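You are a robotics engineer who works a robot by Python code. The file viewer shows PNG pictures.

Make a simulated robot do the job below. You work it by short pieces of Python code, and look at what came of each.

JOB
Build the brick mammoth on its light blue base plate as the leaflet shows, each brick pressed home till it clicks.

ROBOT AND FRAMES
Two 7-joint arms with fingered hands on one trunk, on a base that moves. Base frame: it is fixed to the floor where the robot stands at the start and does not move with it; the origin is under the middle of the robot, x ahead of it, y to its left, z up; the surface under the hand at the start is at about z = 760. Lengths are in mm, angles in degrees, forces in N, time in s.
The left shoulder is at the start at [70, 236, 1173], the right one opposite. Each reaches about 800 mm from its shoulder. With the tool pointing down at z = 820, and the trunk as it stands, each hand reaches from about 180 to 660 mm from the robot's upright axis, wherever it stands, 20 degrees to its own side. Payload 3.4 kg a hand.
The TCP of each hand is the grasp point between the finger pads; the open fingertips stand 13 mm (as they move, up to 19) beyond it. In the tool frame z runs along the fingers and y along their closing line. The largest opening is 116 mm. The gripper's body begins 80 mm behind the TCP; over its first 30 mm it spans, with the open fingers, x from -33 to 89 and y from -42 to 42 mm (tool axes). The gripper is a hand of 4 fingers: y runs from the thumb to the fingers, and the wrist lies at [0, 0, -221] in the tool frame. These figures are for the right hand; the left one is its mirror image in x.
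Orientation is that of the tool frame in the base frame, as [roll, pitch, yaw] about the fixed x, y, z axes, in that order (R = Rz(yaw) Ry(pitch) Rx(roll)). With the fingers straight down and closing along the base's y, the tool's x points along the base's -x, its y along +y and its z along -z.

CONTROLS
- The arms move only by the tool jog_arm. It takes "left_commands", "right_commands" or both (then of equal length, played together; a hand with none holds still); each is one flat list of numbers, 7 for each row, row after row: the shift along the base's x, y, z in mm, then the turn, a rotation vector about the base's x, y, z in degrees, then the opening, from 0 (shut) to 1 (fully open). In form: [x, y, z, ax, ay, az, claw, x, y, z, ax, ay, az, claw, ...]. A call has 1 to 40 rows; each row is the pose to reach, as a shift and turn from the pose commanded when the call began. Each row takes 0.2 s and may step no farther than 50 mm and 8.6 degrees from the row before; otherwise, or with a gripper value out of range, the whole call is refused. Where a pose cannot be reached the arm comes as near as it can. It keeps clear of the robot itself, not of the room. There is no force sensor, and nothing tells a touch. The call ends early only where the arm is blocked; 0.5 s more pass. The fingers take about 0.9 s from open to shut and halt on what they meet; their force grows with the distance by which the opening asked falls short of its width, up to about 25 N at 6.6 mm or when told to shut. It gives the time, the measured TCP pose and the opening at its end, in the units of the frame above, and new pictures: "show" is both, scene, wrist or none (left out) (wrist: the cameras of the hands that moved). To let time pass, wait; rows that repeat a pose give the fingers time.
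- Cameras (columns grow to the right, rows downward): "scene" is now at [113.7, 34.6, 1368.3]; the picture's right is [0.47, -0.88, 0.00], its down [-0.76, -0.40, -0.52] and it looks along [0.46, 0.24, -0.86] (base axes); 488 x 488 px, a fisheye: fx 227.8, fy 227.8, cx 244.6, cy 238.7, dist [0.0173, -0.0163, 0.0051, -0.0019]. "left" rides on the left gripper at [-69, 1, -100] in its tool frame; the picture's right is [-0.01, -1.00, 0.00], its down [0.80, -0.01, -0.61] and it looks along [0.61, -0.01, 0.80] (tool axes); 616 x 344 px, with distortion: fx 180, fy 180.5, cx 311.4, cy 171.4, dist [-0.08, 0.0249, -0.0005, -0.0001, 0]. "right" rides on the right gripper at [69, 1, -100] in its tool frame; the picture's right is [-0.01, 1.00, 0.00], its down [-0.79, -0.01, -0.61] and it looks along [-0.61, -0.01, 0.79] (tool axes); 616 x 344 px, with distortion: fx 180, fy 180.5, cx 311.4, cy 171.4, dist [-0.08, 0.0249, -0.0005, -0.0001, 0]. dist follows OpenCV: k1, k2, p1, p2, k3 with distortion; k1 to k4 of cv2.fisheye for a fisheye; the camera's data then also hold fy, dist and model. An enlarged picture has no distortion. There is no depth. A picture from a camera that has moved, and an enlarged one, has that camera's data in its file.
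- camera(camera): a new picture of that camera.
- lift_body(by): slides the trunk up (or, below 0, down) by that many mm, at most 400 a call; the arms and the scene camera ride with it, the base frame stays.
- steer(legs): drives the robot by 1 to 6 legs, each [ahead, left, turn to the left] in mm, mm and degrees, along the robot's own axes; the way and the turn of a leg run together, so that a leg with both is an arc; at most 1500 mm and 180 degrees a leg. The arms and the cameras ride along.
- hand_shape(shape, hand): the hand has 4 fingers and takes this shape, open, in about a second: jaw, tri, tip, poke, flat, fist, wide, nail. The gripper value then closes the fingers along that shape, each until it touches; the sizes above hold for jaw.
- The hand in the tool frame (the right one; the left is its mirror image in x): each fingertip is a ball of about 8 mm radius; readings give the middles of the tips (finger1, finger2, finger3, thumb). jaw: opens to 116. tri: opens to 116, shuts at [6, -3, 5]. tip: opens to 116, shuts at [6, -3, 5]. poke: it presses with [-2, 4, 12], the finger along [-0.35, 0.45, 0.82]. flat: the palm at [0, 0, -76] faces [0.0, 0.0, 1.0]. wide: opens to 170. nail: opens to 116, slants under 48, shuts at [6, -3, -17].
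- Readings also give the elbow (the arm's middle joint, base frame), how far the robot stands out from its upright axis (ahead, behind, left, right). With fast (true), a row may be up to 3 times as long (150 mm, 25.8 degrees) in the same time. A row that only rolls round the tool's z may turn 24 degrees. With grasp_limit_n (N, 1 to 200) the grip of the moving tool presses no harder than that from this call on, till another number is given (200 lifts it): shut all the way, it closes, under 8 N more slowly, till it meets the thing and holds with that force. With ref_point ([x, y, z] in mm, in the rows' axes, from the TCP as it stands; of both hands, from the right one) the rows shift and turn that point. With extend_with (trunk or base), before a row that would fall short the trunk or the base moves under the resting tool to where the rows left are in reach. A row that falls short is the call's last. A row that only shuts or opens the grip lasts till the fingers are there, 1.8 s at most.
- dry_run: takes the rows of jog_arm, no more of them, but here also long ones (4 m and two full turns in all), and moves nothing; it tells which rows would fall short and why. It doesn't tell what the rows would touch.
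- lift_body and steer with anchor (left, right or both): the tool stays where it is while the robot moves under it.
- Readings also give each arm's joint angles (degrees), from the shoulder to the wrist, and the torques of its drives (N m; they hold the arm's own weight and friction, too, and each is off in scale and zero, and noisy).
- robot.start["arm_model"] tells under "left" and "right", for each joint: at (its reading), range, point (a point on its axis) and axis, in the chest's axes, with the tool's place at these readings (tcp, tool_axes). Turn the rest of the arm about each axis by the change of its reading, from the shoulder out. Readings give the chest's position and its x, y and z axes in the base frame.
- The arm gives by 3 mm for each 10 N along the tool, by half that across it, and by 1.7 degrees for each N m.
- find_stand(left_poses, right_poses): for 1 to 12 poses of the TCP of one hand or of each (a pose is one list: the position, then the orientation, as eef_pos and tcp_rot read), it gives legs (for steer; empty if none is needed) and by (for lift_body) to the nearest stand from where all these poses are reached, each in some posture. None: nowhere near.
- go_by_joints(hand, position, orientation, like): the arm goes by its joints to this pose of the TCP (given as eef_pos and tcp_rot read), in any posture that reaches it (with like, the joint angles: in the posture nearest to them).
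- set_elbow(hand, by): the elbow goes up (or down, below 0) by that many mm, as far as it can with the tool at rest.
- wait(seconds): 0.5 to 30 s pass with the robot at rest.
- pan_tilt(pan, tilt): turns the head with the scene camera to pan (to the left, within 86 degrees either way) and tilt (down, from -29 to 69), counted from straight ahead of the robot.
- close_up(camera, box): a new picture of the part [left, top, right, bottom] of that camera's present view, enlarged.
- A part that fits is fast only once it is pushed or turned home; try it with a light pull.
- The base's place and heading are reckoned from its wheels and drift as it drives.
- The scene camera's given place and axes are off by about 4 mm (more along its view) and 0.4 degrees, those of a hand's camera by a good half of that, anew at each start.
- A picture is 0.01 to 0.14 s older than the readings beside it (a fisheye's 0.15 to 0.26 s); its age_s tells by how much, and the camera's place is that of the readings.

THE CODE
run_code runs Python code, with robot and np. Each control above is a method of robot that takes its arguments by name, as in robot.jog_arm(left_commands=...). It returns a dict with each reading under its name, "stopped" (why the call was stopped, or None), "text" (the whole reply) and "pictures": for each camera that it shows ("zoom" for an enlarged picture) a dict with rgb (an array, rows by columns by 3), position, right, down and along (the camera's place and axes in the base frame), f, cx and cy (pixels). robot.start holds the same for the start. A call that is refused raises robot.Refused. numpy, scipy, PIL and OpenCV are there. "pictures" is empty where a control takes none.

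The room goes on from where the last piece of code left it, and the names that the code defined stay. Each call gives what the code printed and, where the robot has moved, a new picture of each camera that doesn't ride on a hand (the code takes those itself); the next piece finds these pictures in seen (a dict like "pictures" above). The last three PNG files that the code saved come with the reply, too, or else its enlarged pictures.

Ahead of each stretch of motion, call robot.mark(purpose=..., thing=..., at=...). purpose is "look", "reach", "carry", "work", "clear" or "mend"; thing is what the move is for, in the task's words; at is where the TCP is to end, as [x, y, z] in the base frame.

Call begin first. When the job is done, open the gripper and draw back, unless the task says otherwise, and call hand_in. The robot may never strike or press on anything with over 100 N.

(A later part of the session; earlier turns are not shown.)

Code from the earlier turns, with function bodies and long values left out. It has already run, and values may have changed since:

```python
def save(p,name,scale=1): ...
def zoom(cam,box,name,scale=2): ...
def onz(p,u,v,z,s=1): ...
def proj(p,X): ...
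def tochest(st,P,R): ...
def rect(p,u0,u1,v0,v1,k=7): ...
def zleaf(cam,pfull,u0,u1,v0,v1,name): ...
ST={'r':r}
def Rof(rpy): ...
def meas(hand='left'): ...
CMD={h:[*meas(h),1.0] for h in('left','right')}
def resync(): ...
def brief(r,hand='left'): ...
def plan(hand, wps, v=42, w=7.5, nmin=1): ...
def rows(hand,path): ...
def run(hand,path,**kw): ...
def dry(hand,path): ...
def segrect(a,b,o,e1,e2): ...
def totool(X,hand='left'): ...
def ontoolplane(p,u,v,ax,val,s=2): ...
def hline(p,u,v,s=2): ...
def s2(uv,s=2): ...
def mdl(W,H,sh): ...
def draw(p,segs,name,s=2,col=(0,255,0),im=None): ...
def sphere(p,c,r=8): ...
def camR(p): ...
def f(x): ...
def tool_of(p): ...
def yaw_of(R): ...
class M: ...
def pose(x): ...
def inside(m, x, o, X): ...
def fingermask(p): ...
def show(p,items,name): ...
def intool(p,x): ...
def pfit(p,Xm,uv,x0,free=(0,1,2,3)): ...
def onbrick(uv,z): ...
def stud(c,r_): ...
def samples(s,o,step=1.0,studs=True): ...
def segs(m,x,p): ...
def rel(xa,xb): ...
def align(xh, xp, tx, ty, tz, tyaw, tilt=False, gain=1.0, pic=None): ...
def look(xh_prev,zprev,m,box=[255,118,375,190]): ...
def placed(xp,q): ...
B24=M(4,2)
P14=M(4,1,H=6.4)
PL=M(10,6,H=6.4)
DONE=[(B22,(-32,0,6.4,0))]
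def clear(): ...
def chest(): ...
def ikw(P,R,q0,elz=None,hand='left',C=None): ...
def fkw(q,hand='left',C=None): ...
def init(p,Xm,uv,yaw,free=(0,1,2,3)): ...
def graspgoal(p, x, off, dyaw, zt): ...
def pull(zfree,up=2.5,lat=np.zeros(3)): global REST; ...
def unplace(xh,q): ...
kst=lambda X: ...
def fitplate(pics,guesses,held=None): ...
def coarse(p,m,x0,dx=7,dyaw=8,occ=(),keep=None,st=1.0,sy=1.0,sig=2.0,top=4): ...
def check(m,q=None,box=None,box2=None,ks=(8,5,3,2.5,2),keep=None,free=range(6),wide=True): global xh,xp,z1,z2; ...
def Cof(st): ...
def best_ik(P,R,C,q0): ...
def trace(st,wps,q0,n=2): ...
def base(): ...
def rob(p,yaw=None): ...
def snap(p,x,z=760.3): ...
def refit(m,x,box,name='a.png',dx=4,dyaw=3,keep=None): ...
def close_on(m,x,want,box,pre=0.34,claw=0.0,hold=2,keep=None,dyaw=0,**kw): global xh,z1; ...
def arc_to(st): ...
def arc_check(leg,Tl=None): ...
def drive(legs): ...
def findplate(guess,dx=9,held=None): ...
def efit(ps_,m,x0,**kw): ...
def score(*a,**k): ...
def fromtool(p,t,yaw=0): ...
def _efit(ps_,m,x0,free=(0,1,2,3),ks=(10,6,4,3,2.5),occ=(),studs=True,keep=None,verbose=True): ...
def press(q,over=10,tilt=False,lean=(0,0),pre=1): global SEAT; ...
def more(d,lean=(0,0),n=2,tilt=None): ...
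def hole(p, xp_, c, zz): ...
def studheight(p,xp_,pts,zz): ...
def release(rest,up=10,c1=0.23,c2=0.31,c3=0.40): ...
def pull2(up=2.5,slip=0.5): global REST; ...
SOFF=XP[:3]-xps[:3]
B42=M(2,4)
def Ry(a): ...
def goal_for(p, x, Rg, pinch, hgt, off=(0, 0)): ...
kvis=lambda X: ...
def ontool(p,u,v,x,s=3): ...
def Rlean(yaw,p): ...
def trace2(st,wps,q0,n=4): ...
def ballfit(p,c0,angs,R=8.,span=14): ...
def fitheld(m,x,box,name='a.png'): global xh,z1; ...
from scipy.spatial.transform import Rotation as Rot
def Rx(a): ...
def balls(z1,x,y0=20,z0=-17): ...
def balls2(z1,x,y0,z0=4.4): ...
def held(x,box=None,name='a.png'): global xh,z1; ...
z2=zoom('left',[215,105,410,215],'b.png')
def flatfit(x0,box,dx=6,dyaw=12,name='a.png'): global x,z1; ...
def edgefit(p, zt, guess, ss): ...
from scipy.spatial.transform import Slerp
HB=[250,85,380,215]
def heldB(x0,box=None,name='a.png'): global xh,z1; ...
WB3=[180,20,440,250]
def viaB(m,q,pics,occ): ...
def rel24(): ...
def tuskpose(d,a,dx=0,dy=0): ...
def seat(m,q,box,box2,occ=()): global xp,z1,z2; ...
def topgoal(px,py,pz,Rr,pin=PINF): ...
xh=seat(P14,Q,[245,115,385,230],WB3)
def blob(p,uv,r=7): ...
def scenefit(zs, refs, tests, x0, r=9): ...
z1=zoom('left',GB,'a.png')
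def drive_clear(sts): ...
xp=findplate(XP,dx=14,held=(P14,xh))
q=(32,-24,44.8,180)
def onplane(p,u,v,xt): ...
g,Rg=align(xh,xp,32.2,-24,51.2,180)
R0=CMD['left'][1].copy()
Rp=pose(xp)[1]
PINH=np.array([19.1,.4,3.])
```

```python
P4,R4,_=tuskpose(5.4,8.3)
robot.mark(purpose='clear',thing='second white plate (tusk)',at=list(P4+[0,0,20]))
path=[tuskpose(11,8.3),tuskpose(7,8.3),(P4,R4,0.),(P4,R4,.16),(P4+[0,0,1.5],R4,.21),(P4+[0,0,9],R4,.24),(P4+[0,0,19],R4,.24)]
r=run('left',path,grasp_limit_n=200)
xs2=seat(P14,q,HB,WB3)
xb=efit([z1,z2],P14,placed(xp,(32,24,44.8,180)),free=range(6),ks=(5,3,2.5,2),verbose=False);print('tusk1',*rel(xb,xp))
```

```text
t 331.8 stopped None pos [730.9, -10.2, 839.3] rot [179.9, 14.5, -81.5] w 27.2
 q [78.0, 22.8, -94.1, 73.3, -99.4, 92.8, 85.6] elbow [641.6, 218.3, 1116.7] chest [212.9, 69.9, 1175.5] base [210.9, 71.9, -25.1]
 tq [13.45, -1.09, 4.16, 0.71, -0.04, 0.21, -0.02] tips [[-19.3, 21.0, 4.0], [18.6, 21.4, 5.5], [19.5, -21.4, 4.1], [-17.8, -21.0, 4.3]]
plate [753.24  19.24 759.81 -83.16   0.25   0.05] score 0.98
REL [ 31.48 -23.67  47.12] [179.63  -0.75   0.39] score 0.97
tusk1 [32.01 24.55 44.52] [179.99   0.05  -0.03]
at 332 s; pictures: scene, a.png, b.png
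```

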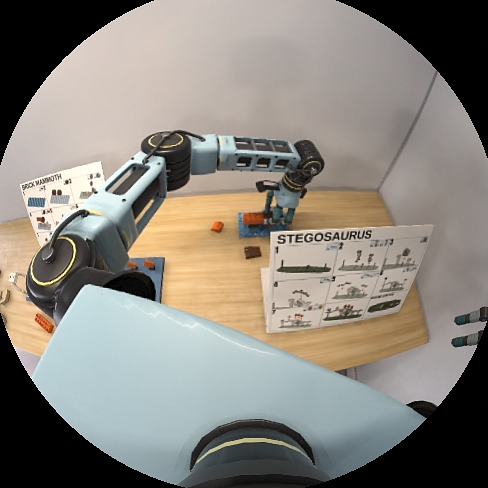

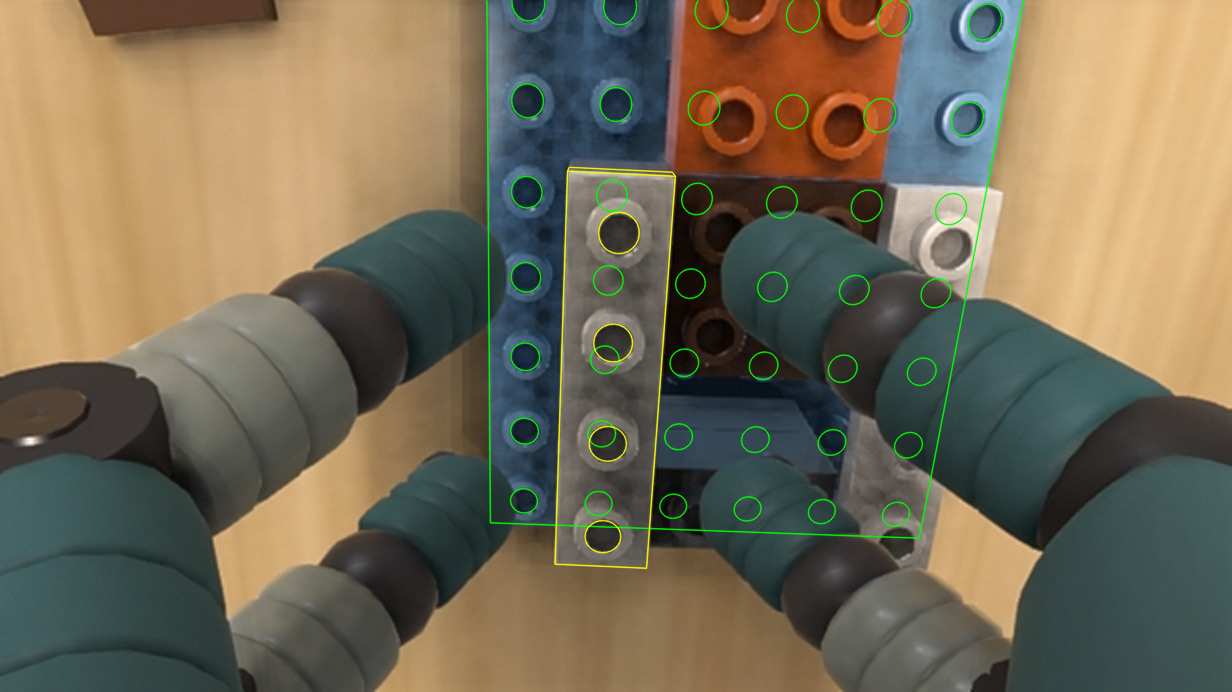

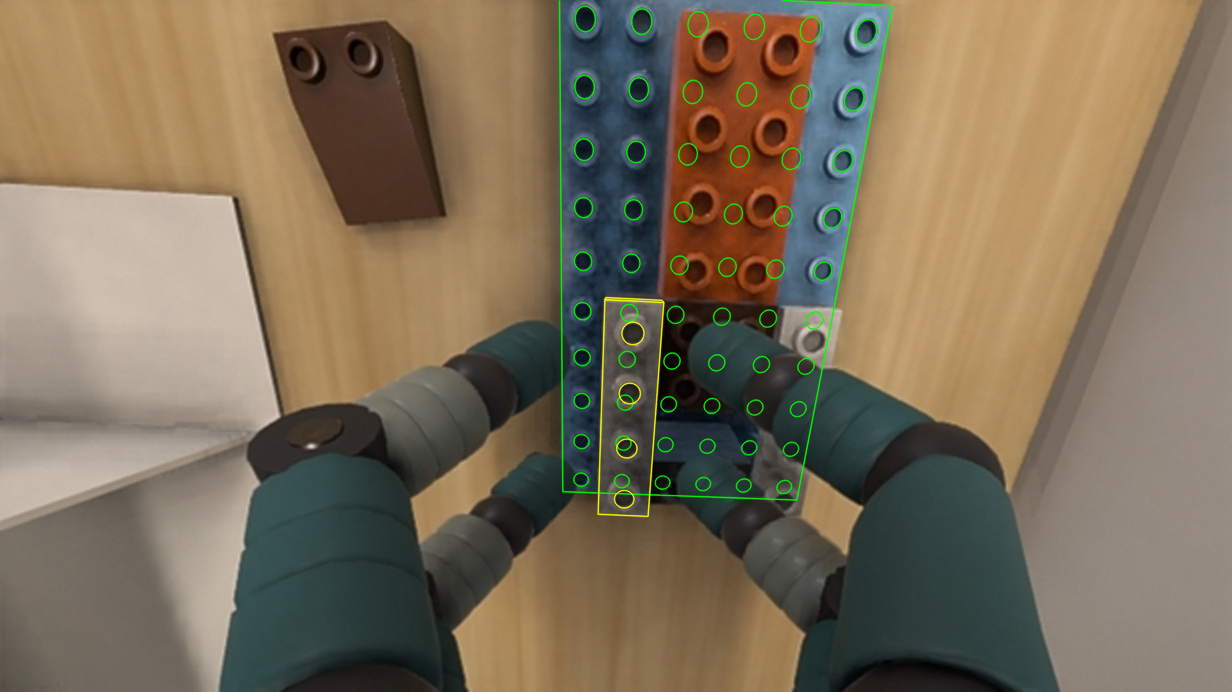

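```python
Rr=Rlean(yaw_of(CMD['left'][1])+(xp[3]-yaw_of(tool_of(z1)[1])),-7)
gh=topgoal(16.5,-24,65,Rr);print(gh,CMD['left'][0])
robot.mark(purpose='reach',thing='second white plate (tusk)',at=list(gh))
c0=CMD['left'][0]
path=plan('left',[(c0+(gh-c0)*.6+[0,0,3],Slerp([0,1],Rot.from_matrix([CMD['left'][1],Rr]))([.6]).as_matrix()[0],0.),(gh,Rr,0.)],v=10,nmin=4)
r=run('left',path)
xs2=seat(P14,q,HB,WB3)
Pt,Rt=tool_of(z1);t_,R_=pose(xp);tips=np.array(ST['r']['left_fingertips']);print(((Pt+tips@Rt.T)-t_)@R_)
```

```text
[725.78  19.37 831.84] [729.2  -10.97 837.36]
t 333.3 stopped None pos [726.0, 19.5, 832.2] rot [179.9, 7.3, -82.9] w 0.2
 q [78.4, 35.5, -95.3, 88.1, -99.7, 84.8, 86.3] elbow [646.3, 278.2, 1121.4] chest [213.9, 69.6, 1173.3] base [210.9, 71.9, -25.1]
 tq [12.18, -0.15, 4.7, 0.79, -0.02, 0.18, -0.03] tips [[-18.7, 8.7, 5.1], [19.2, 5.3, 5.0], [19.3, -9.1, 3.6], [-17.9, -5.9, 5.0]]
plate [752.81  18.52 759.78 -83.12   0.3   -0.07] score 0.97
REL [ 30.79 -23.87  47.13] [179.54   1.09  -0.71] score 0.97
[[-21.56 -32.98  68.9 ]
 [ 16.04 -29.53  64.19]
 [ 16.28 -15.12  65.48]
 [-20.79 -18.38  68.81]]
at 333 s; pictures: scene, a.png, b.png
```

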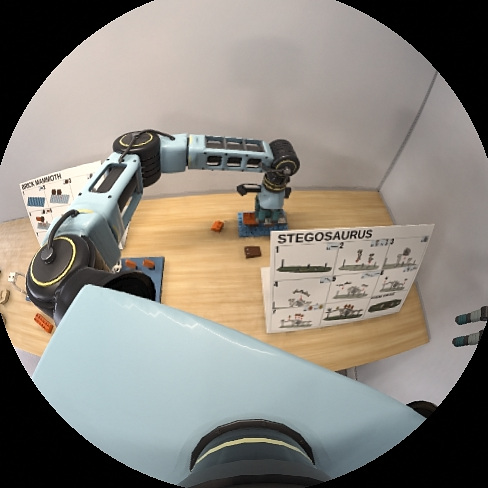

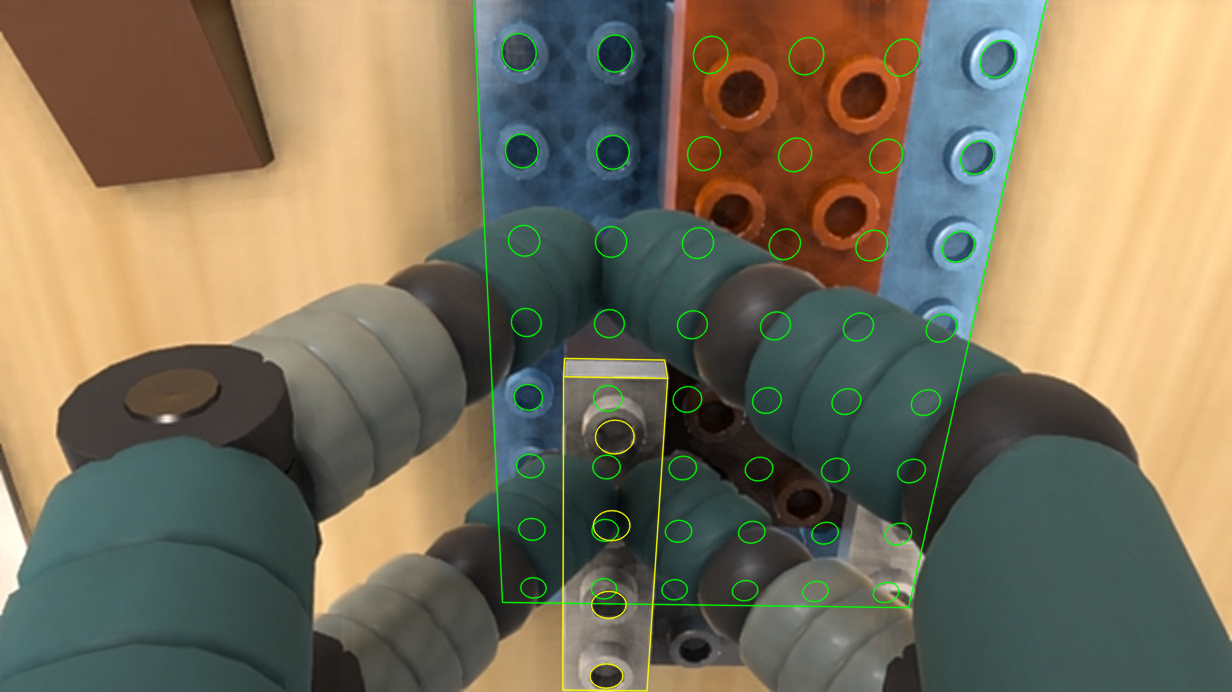

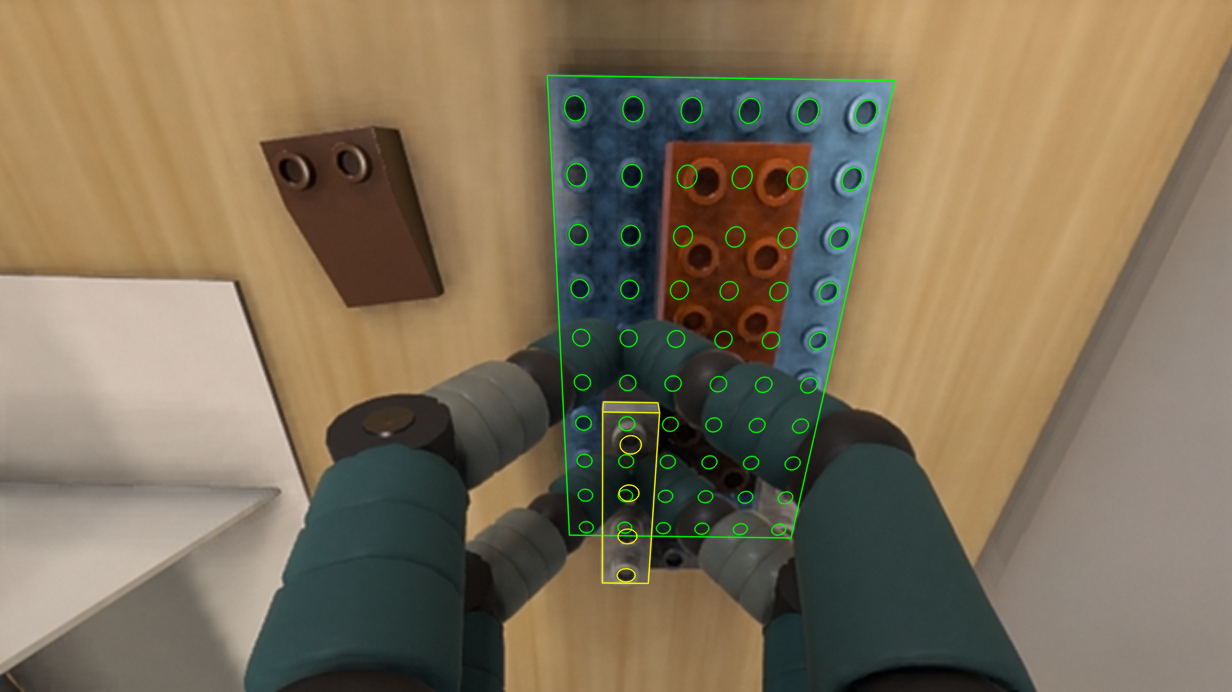

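```python
gs=topgoal(16.8,-25.3,58.3,Rr)
robot.mark(purpose='work',thing='second white plate (tusk)',at=list(gs))
r=run('left',[(gs+[0,0,d],Rr,0.) for d in (3,0,-3.5,-7,-9.5,-11.5)])
xs2=seat(P14,q,HB,WB3)
Pt,Rt=tool_of(z1);t_,R_=pose(xp);tips=np.array(ST['r']['left_fingertips']);print(((Pt+tips@Rt.T)-t_)@R_)
```

```text
t 334.8 stopped None pos [724.8, 17.3, 826.0] rot [-179.9, 6.2, -83.0] w 0.2
 q [77.3, 35.2, -95.4, 87.0, -100.4, 83.1, 85.7] elbow [643.4, 278.4, 1118.6] chest [209.6, 71.2, 1173.7] base [210.9, 72.0, -25.1]
 tq [3.33, 0.5, -1.55, -0.77, -0.84, -0.92, 0.03] tips [[-19.2, 6.6, 4.2], [18.8, 4.7, 4.1], [18.4, -6.4, 2.2], [-17.9, -2.9, 3.7]]
plate [752.31  19.46 760.18 -83.06   0.16  -0.03] score 0.94
REL [ 30.12 -24.15  46.86] [-179.95    2.79    1.62] score 0.93
[[-20.85 -31.87  62.6 ]
 [ 16.94 -29.95  58.58]
 [ 16.74 -18.85  60.51]
 [-19.5  -22.36  62.96]]
at 335 s; pictures: scene, a.png, b.png
```

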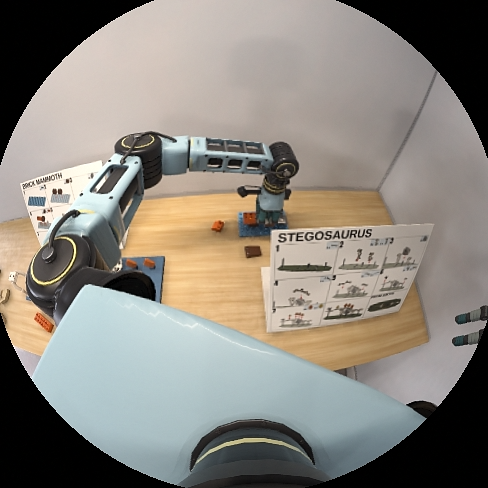

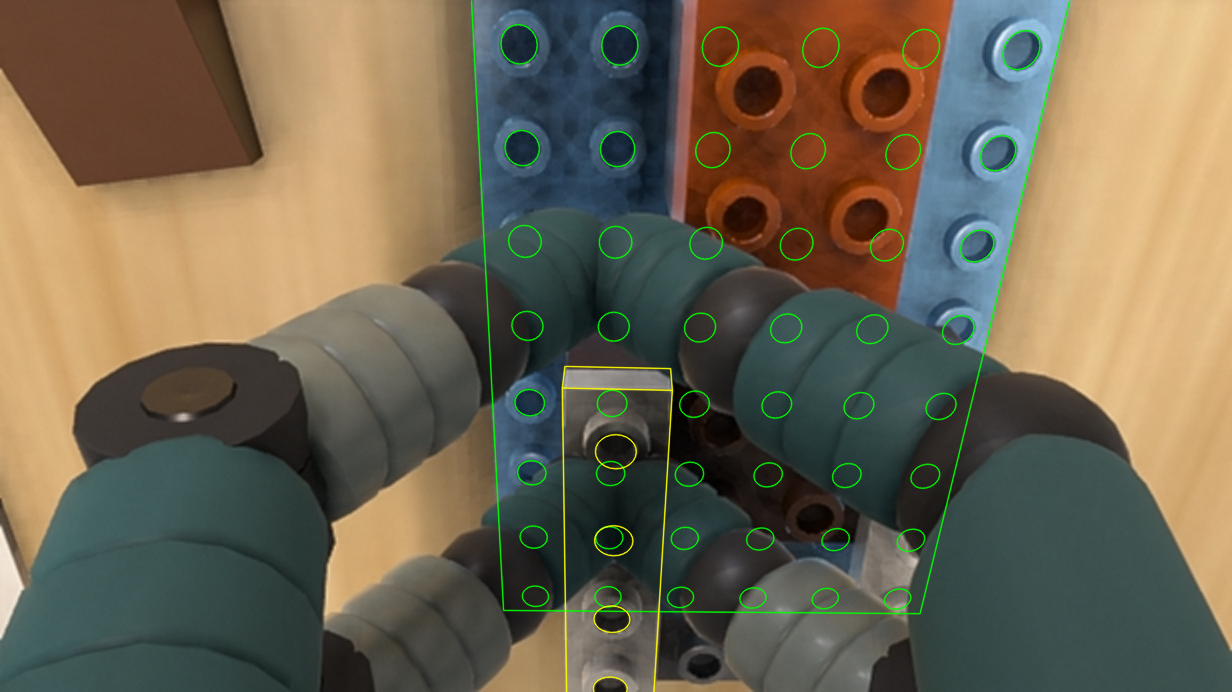

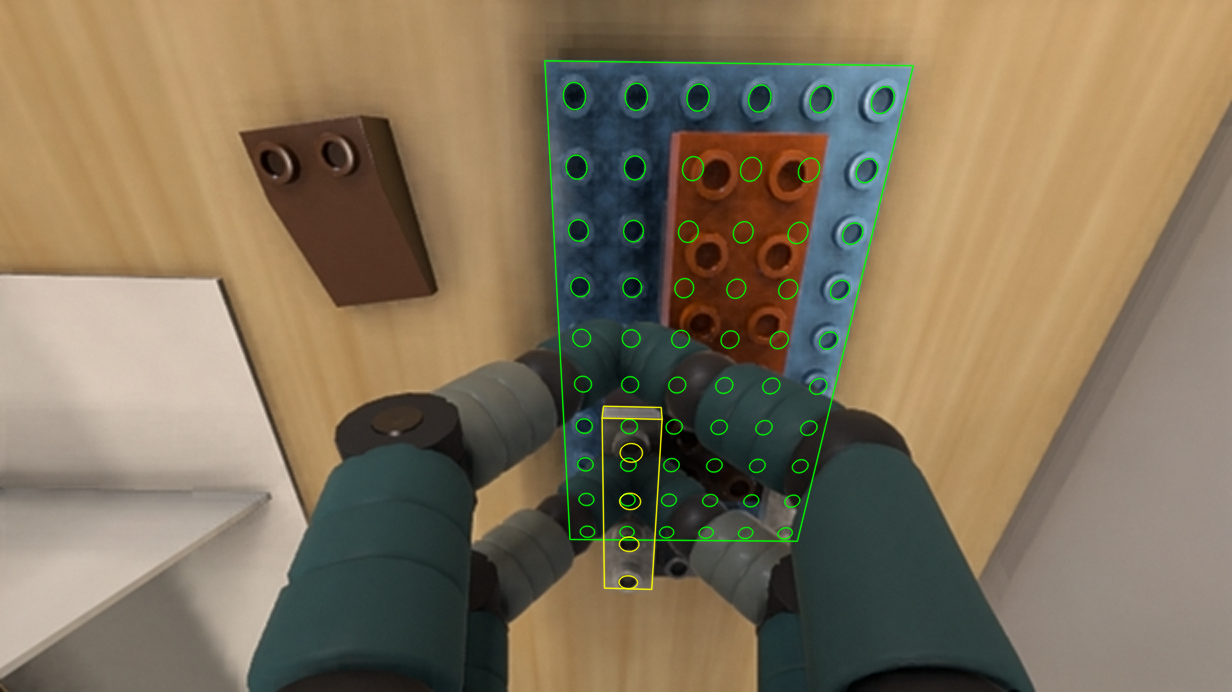

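```python
zz=zoom('left',[295,148,335,178],'a.png');show(zz,[(P14,placed(xp,q))],'a.png')
ps=robot.camera(camera='scene')['pictures']['scene']
uv=proj(ps,placed(xp,(20,-24,40,0))[None,:3]);u,v=uv[0];print(u,v)
zs=zoom('scene',[int(u-30),int(v-22),int(u+22),int(v+22)],'b.png')
```

```text
269.19458266226303 222.60925528976597
at 335 s; pictures: a.png, b.png
```

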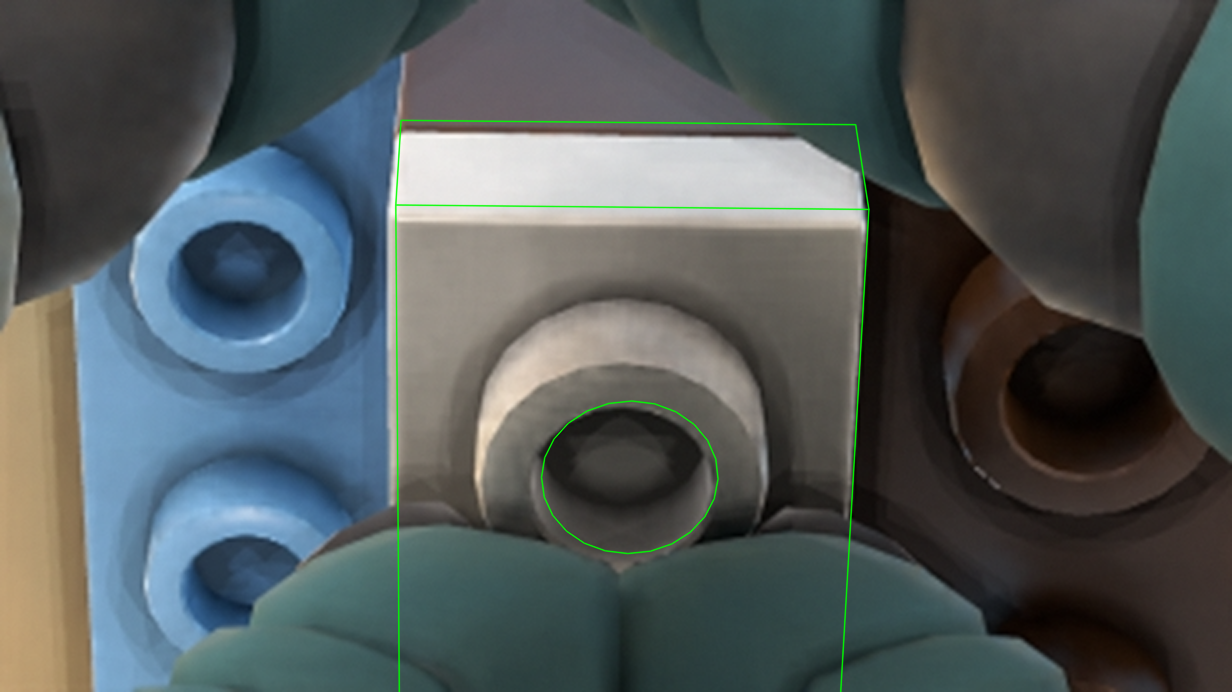

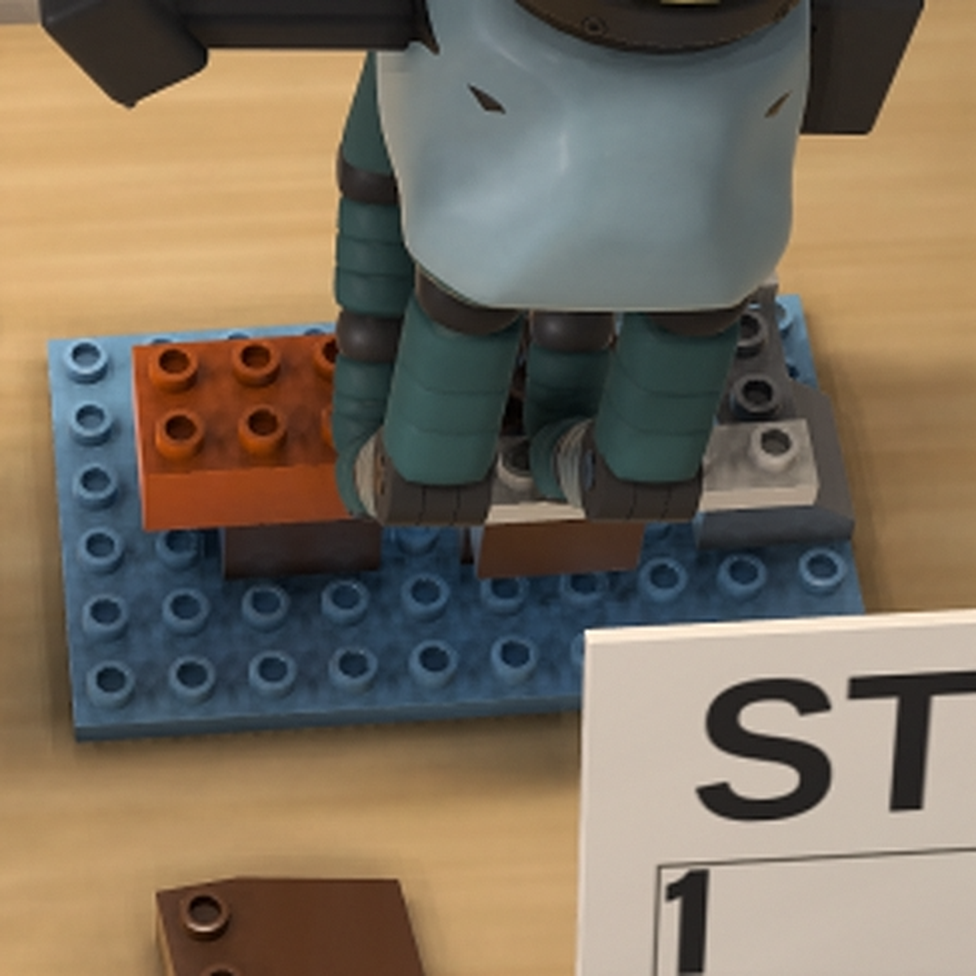

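```python
Pt_,Rt_=rob((400,240,930),-105)
robot.mark(purpose='clear',thing='second white plate (tusk)',at=list(Pt_))
p1=[(gs+[0,0,d],Rr,0.) for d in (-6,2,16)]
CM=list(CMD['left']);CMD['left']=list(p1[-1])
p2=plan('left',[(gs+[-6,18,55],Rlean(-92,-5),.25),(Pt_,Rt_,.5)],v=36,w=7.5)
CMD['left']=CM
r=run('left',p1+p2);clear()
ps=r['pictures'].get('scene') or robot.camera(camera='scene')['pictures']['scene']
uv=proj(ps,placed(xp,(0,0,30,0))[None,:3]);u,v=uv[0];print(u,v)
zs=zoom('scene',[int(u-26),int(v-20),int(u+26),int(v+20)],'b.png')
refs=[(-56,8,49.1),(-56,-8,49.1),(-40,8,49.1),(-40,-8,49.1),(-24,8,49.1),(-24,-8,49.1),(-8,8,49.1),(-8,-8,49.1)]
xsn=xp.copy();xsn[:3]+=SOFF;xsn[4:]=0
xsn=scenefit(zs,refs,[(a,b,55.5) for b in(24,-24) for a in (8,24,40,56)],xsn)
show(zs,[(PL,xsn),(P14,placed(xsn,q))],'a.png')
```

```text
t 337.3 stopped None pos [676.0, 120.2, 931.9] rot [179.8, 0.1, -129.9] w 57.2
 q [85.3, 66.7, -88.6, 122.5, -93.2, 88.5, 41.2] elbow [599.2, 412.1, 1166.6] chest [213.8, 70.0, 1174.1] base [210.9, 71.9, -25.1]
 tq [8.16, 0.02, 4.54, 0.84, 0.0, 0.0, 0.0] tips [[-18.9, 37.3, 5.2], [18.8, 36.7, 4.8], [19.2, -37.1, 3.7], [-18.1, -37.3, 4.9]]
 clearance (axis) steg fore 199 upper 324 hand 156 | mam fore 216 upper 216 hand 376
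261.4782318469294 218.87298617452706
ref residuals [[2.2, 5.1], [1.9, 6.8], [-0.4, -1.4], [-3.3, -0.2], [0.2, -0.1], [-1.7, -0.8], [2.2, 0.0], [-0.4, 0.3]]
[ 8.  24.  55.5] dx,dz [ 2.78 -3.56]
[24.  24.  55.5] dx,dz [-1.16  2.  ]
[40.  24.  55.5] dx,dz [-1.82  2.47]
[56.  24.  55.5] dx,dz [-2.16  3.19]
[  8.  -24.   55.5] dx,dz [2.08 0.08]
[ 24.  -24.   55.5] dx,dz [0.27 0.76]
[ 40.  -24.   55.5] dx,dz [0.09 1.48]
[ 56.  -24.   55.5] dx,dz [-0.39  2.03]
at 337 s; pictures: scene, b.png, a.png
```

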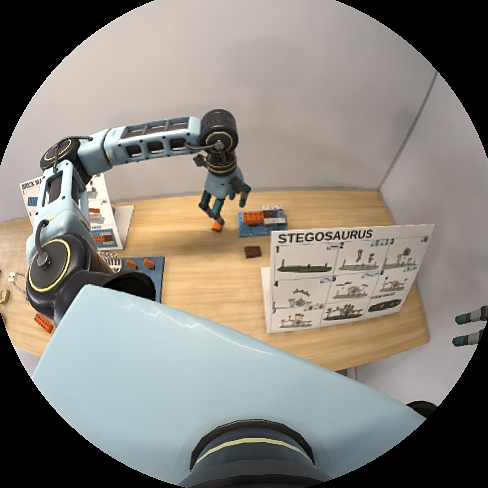

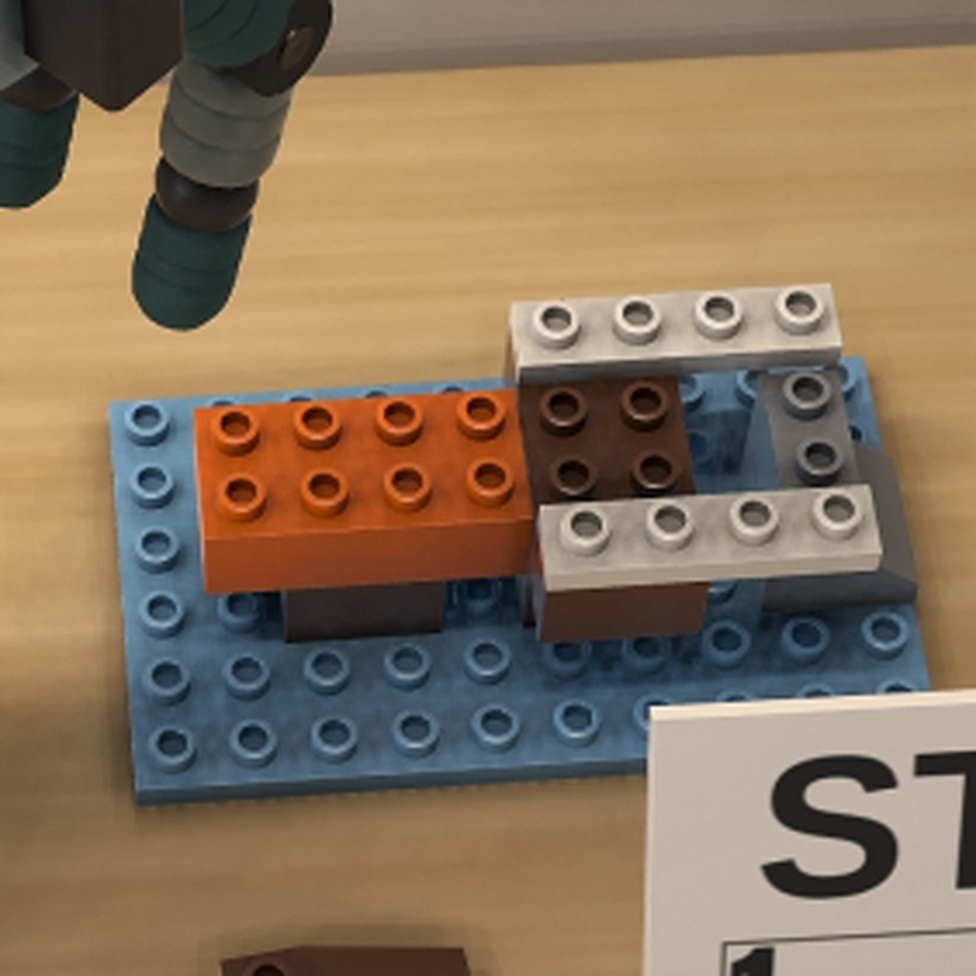

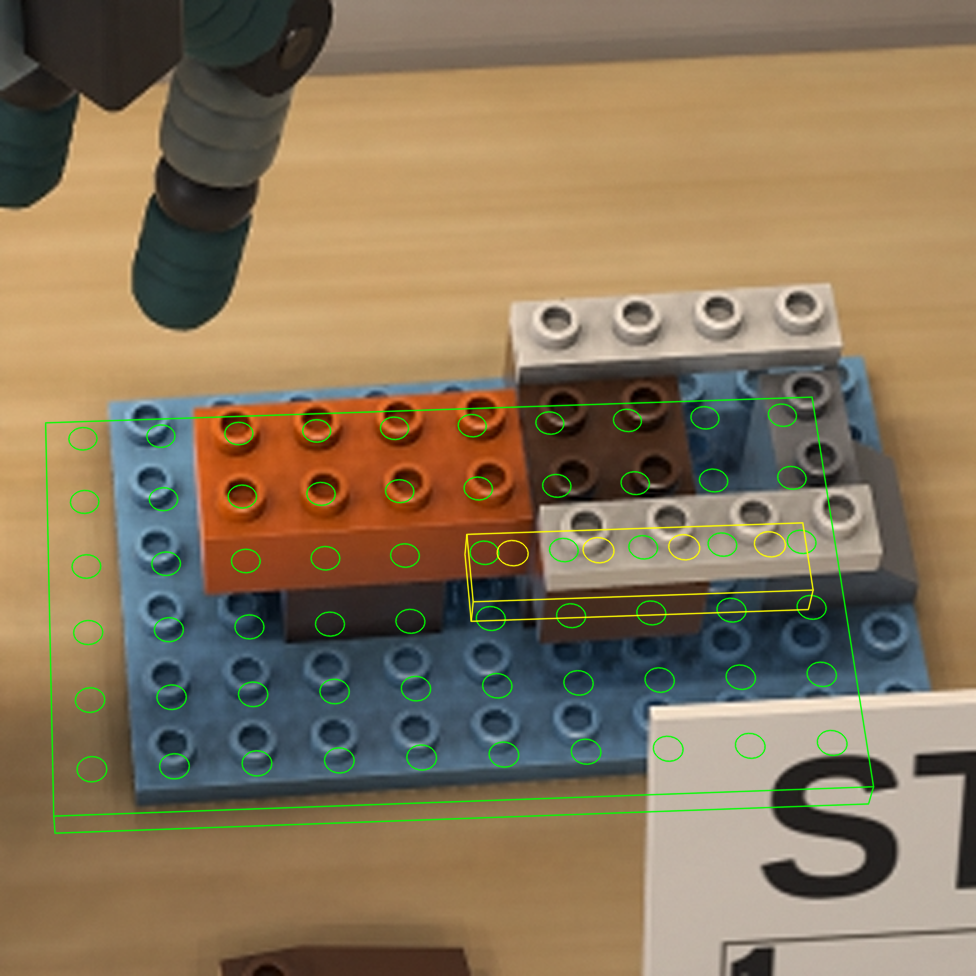

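```python
xsn=xp.copy();xsn[4:]=0;xsn[2]=760.3
w0=onz(zs,236,428,760.3+49.1,2);t_,R_=pose(xsn);xsn[:3]+=np.array(w0)-(t_+R_@np.array([-56,8,49.1]));print(xsn-xp)
refs2=refs+[(8,8,49.1),(24,8,49.1),(56,8,49.1),(56,-8,49.1)]
xsn=scenefit(zs,refs2,[(a,b,55.5) for b in(24,-24) for a in (8,24,40,56)],xsn)
show(zs,[(PL,xsn),(P14,placed(xsn,q))],'a.png');print(xsn)
```

```text
[ 1.2  -6.29  0.12  0.   -0.16  0.03]
ref residuals [[-0.9, 0.2], [-0.6, 0.1], [-0.5, -0.0], [-0.3, 0.0], [-0.1, -0.0], [-0.0, 0.0], [0.1, -0.1], [0.3, -0.3], [0.0, 0.1], [0.4, -0.4], [1.5, 0.0], [1.6, 0.0]]
[ 8.  24.  55.5] dx,dz [-0.01 -0.06]
[24.  24.  55.5] dx,dz [-0.05 -0.12]
[40.  24.  55.5] dx,dz [-0.13 -0.11]
[56.  24.  55.5] dx,dz [-0.23 -0.04]
[  8.  -24.   55.5] dx,dz [-0.12 -1.73]
[ 24.  -24.   55.5] dx,dz [-0.24 -1.78]
[ 40.  -24.   55.5] dx,dz [-0.32 -1.78]
[ 56.  -24.   55.5] dx,dz [-0.4  -1.72]
[754.74  13.83 760.3  -82.96   0.     0.  ]
at 337 s; pictures: a.png
```

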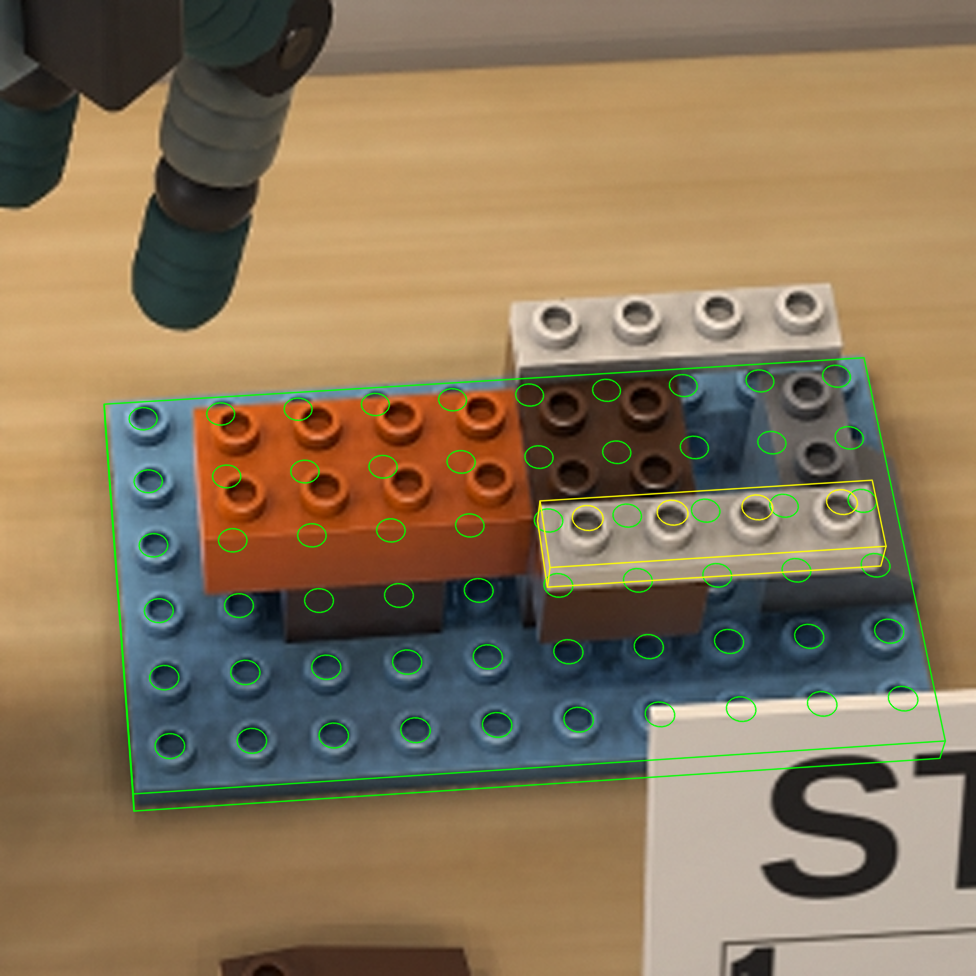

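```python
uv=proj(ps,placed(xsn,(30,0,45,0))[None,:3]);u,v=uv[0]
zs2=zoom('scene',[int(u-13),int(v-11),int(u+13),int(v+11)],'b.png')
pf=robot.camera(camera='left')['pictures']['left'];t_,R_=pose(xp)
c=proj(pf,np.array([(a,b,h) for a in(-70,80) for b in(-48,48) for h in (0,55)])@R_.T+t_);print(c.min(0),c.max(0))
save(pf,'c.png',2)
box=[int(max(0,c[:,0].min())),int(max(0,c[:,1].min())),int(min(616,c[:,0].max())),int(min(344,c[:,1].max()))]
zh=zoom('left',box,'a.png')
```

```text
[337.17  54.29] [461.03 182.65]
at 337 s; pictures: b.png, c.png, a.png
```

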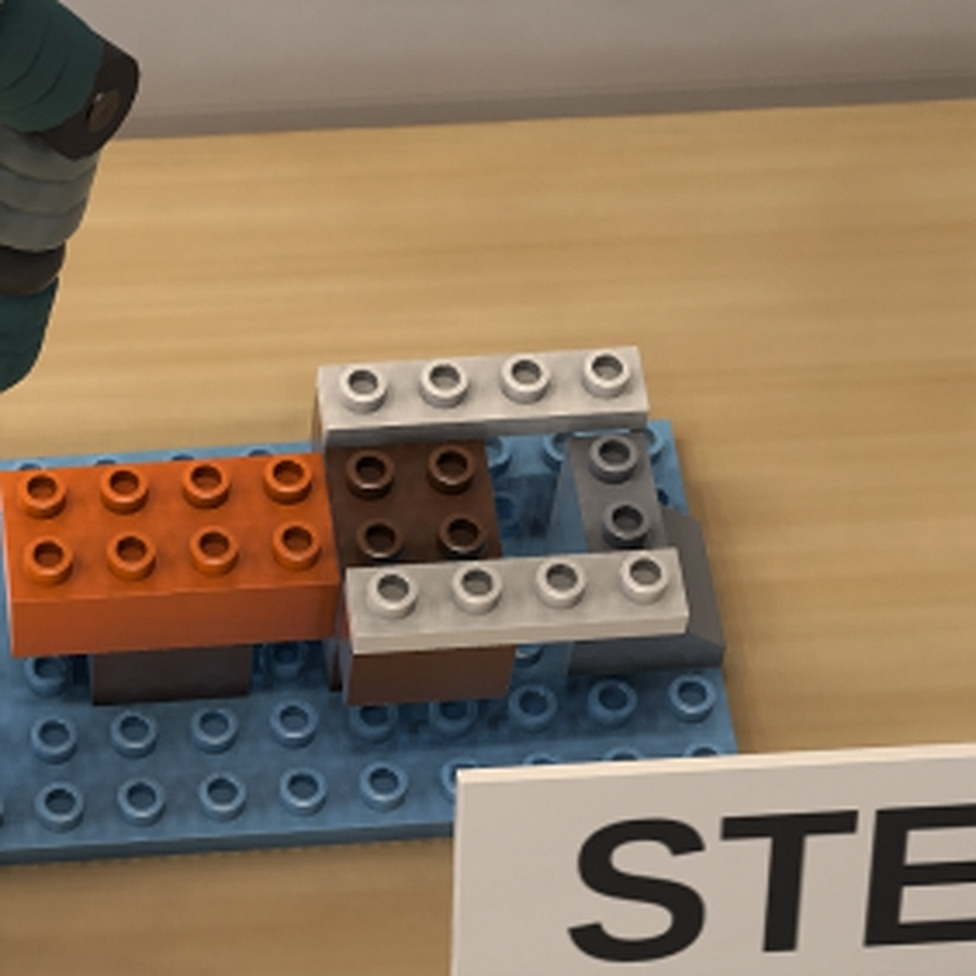

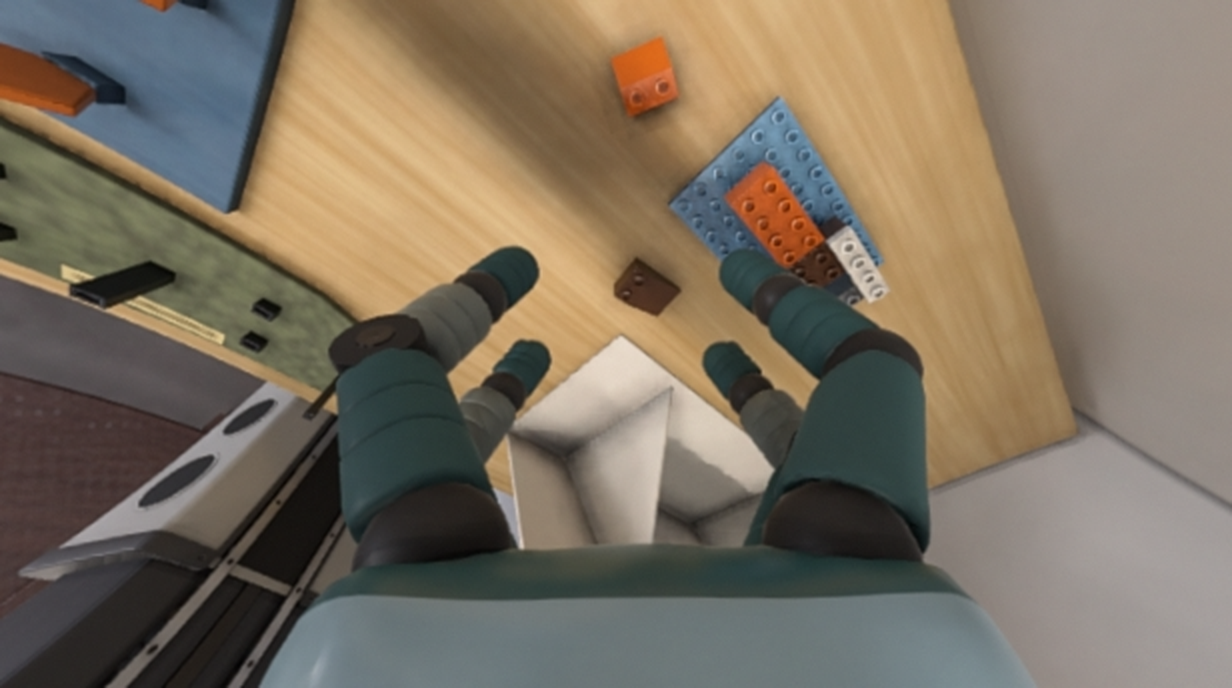

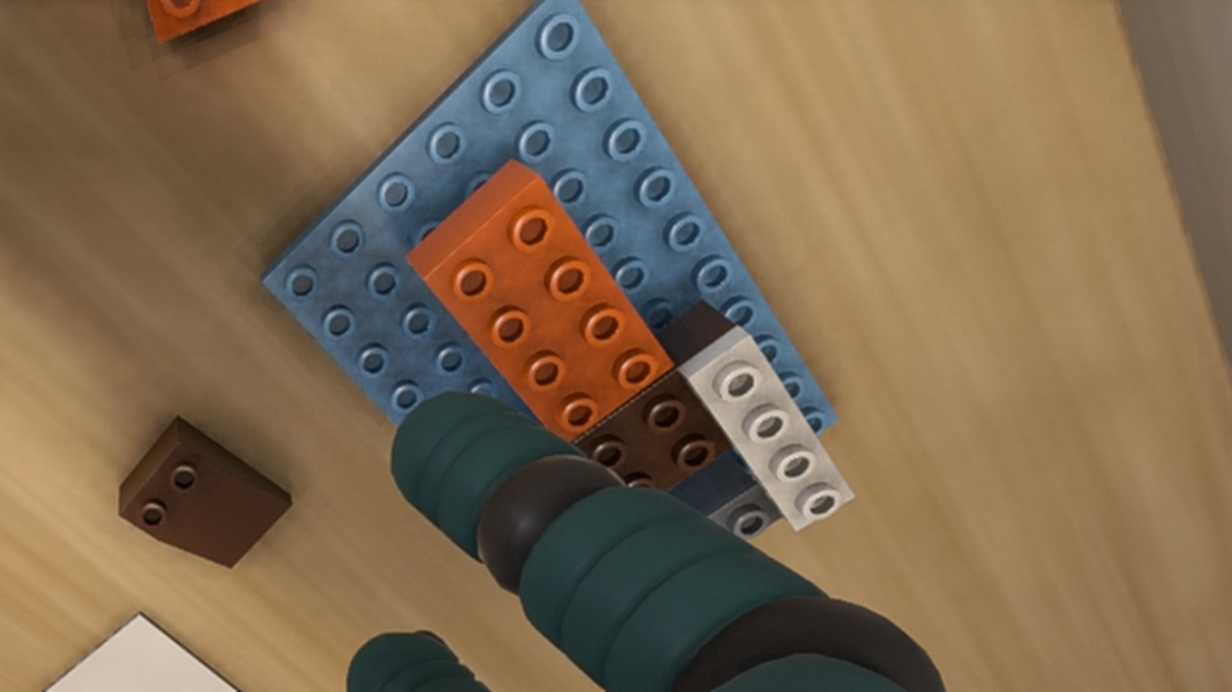

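```python
xo=efit(zs,B24,placed(xsn,(-32,0,25.6,0)),free=(0,1,3),ks=(5,3,2,1.5),verbose=False)
xpl=efit(zs,PL,xsn,free=(0,1,2,3),ks=(5,3,2,1.5),occ=[(mm,placed(xsn,qq)) for mm,qq in DONE+[(P14,q)]],keep=lambda X:(X[:,0]<10),verbose=False);print('plate',xpl)
for m_,q_ in [(B24,(-32,0,25.6,0)),(P14,(32,24,44.8,180)),(P14,q)]:
    for fr in [(0,1,3),(0,1,3,4),(0,1,2,3,4,5)]:
        a=efit(zs,m_,placed(xpl,q_),free=fr,ks=(4,3,2,1.5),verbose=False);print(q_,fr,*rel(a,xpl),'%.2f'%score(zs,m_,a))
show(zs,[(PL,xpl),(P14,placed(xpl,q)),(P14,placed(xpl,(32,24,44.8,180))),(B24,placed(xpl,(-32,0,25.6,0)))],'a.png')
```

```text
plate [756.56  13.42 758.14 -83.21   0.     0.  ]
(-32, 0, 25.6, 0) (0, 1, 3) [-32.18  -0.41  25.6 ] [ 0.1  0.  -0. ] 0.96
(-32, 0, 25.6, 0) (0, 1, 3, 4) [-32.17   0.04  25.6 ] [0.14 0.   1.41] 0.98
(-32, 0, 25.6, 0) (0, 1, 2, 3, 4, 5) [-31.75   2.41  22.39] [-0.13 -0.49  1.45] 0.98
(32, 24, 44.8, 180) (0, 1, 3) [31.68 23.96 44.8 ] [-179.71    0.     -0.  ] 0.93
(32, 24, 44.8, 180) (0, 1, 3, 4) [31.7  24.39 44.8 ] [-179.68    0.02    3.21] 0.95
(32, 24, 44.8, 180) (0, 1, 2, 3, 4, 5) [32.44 26.94 41.64] [179.73  -0.81   3.53] 0.95
(32, -24, 44.8, 180) (0, 1, 3) [ 31.32 -25.21  44.8 ] [-179.79    0.     -0.  ] 0.86
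(32, -24, 44.8, 180) (0, 1, 3, 4) [ 31.32 -24.84  44.8 ] [-179.71    0.02    4.01] 0.92
(32, -24, 44.8, 180) (0, 1, 2, 3, 4, 5) [ 32.33 -21.98  40.79] [179.56  -1.18   4.29] 0.92
at 337 s; pictures: a.png
```

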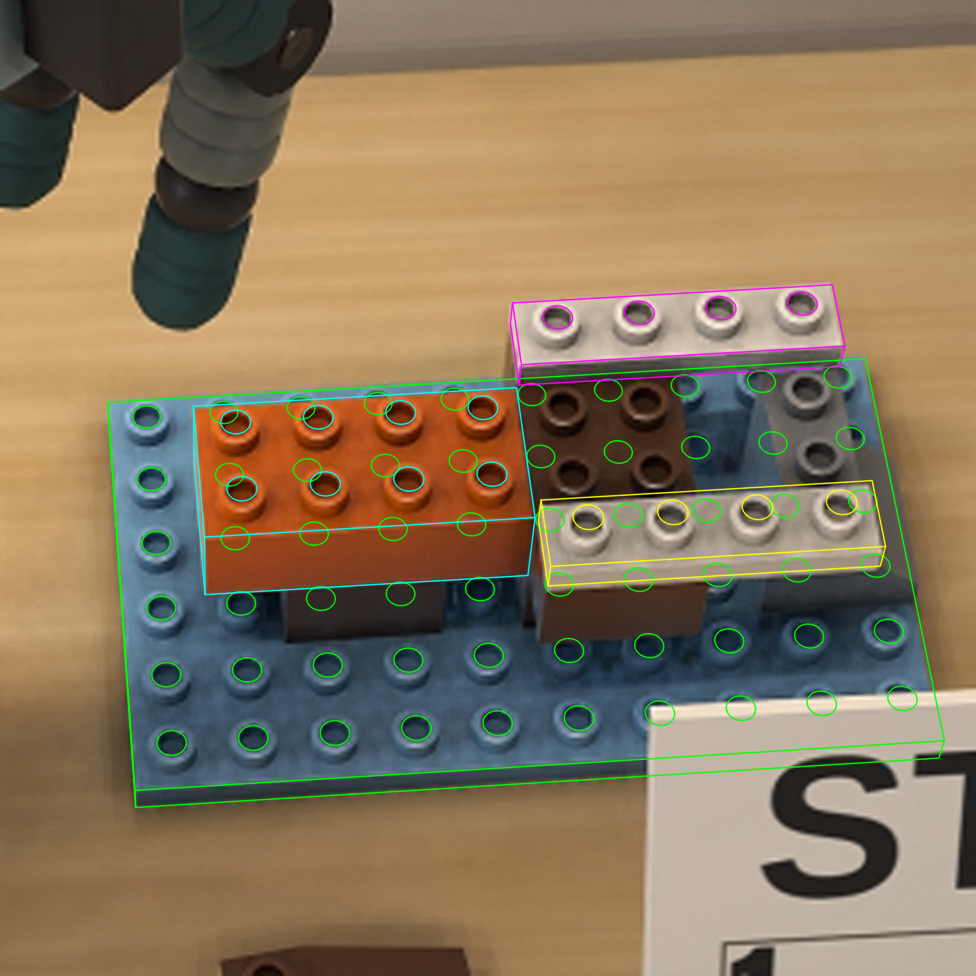

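```python
xph=findplate(xp,dx=6)
zh=zoom('left',[365,72,452,160],'a.png')
for m_,q_ in [(B24,(-32,0,25.6,0)),(P14,(32,24,44.8,180)),(B42,(16,0,25.6,0))]:
    oc=[(mm,placed(xph,qq)) for mm,qq in DONE+[(P14,q)] if qq!=q_]
    for fr in [(0,1,3),(1,2,3),(1,2,3,4)]:
        a=efit(zh,m_,placed(xph,q_),free=fr,ks=(6,4,3,2),occ=oc,verbose=False);print(q_,fr,*rel(a,xph),'%.2f'%score(zh,m_,a,oc))
show(zh,[(P14,placed(xph,(32,24,44.8,180))),(B24,placed(xph,(-32,0,25.6,0))),(B42,placed(xph,(16,0,25.6,0)))],'a.png')
zz=zoom('left',[385,100,435,145],'c.png')
print((zh['position']-pose(xph)[0])@pose(xph)[1])
```

```text
plate [753.41  19.33 760.16 -83.14   0.     0.  ] score 0.97
(-32, 0, 25.6, 0) (0, 1, 3) [-31.53  -0.09  25.6 ] [ 0.03  0.   -0.  ] 0.98
(-32, 0, 25.6, 0) (1, 2, 3) [-31.61  -0.05  25.8 ] [ 0.07  0.   -0.  ] 0.98
(-32, 0, 25.6, 0) (1, 2, 3, 4) [-31.92  -0.01  26.37] [0.11 0.   0.43] 0.98
(32, 24, 44.8, 180) (0, 1, 3) [33.49 23.37 44.8 ] [-179.99    0.     -0.  ] 0.98
(32, 24, 44.8, 180) (1, 2, 3) [34.68 23.68 43.39] [-179.85    0.     -0.  ] 0.95
(32, 24, 44.8, 180) (1, 2, 3, 4) [33.06 23.87 45.38] [-179.94    0.01    5.76] 0.98
(16, 0, 25.6, 0) (0, 1, 3) [16.26 -0.9  25.6 ] [-2.7  0.  -0. ] 0.90
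(16, 0, 25.6, 0) (1, 2, 3) [18.   -0.24 22.78] [-2.66  0.   -0.  ] 0.85
(16, 0, 25.6, 0) (1, 2, 3, 4) [16.84 -0.1  25.03] [-1.06 -0.04  2.05] 0.90
[-156.66  -14.82  272.04]
at 337 s; pictures: b.png, a.png, c.png
```

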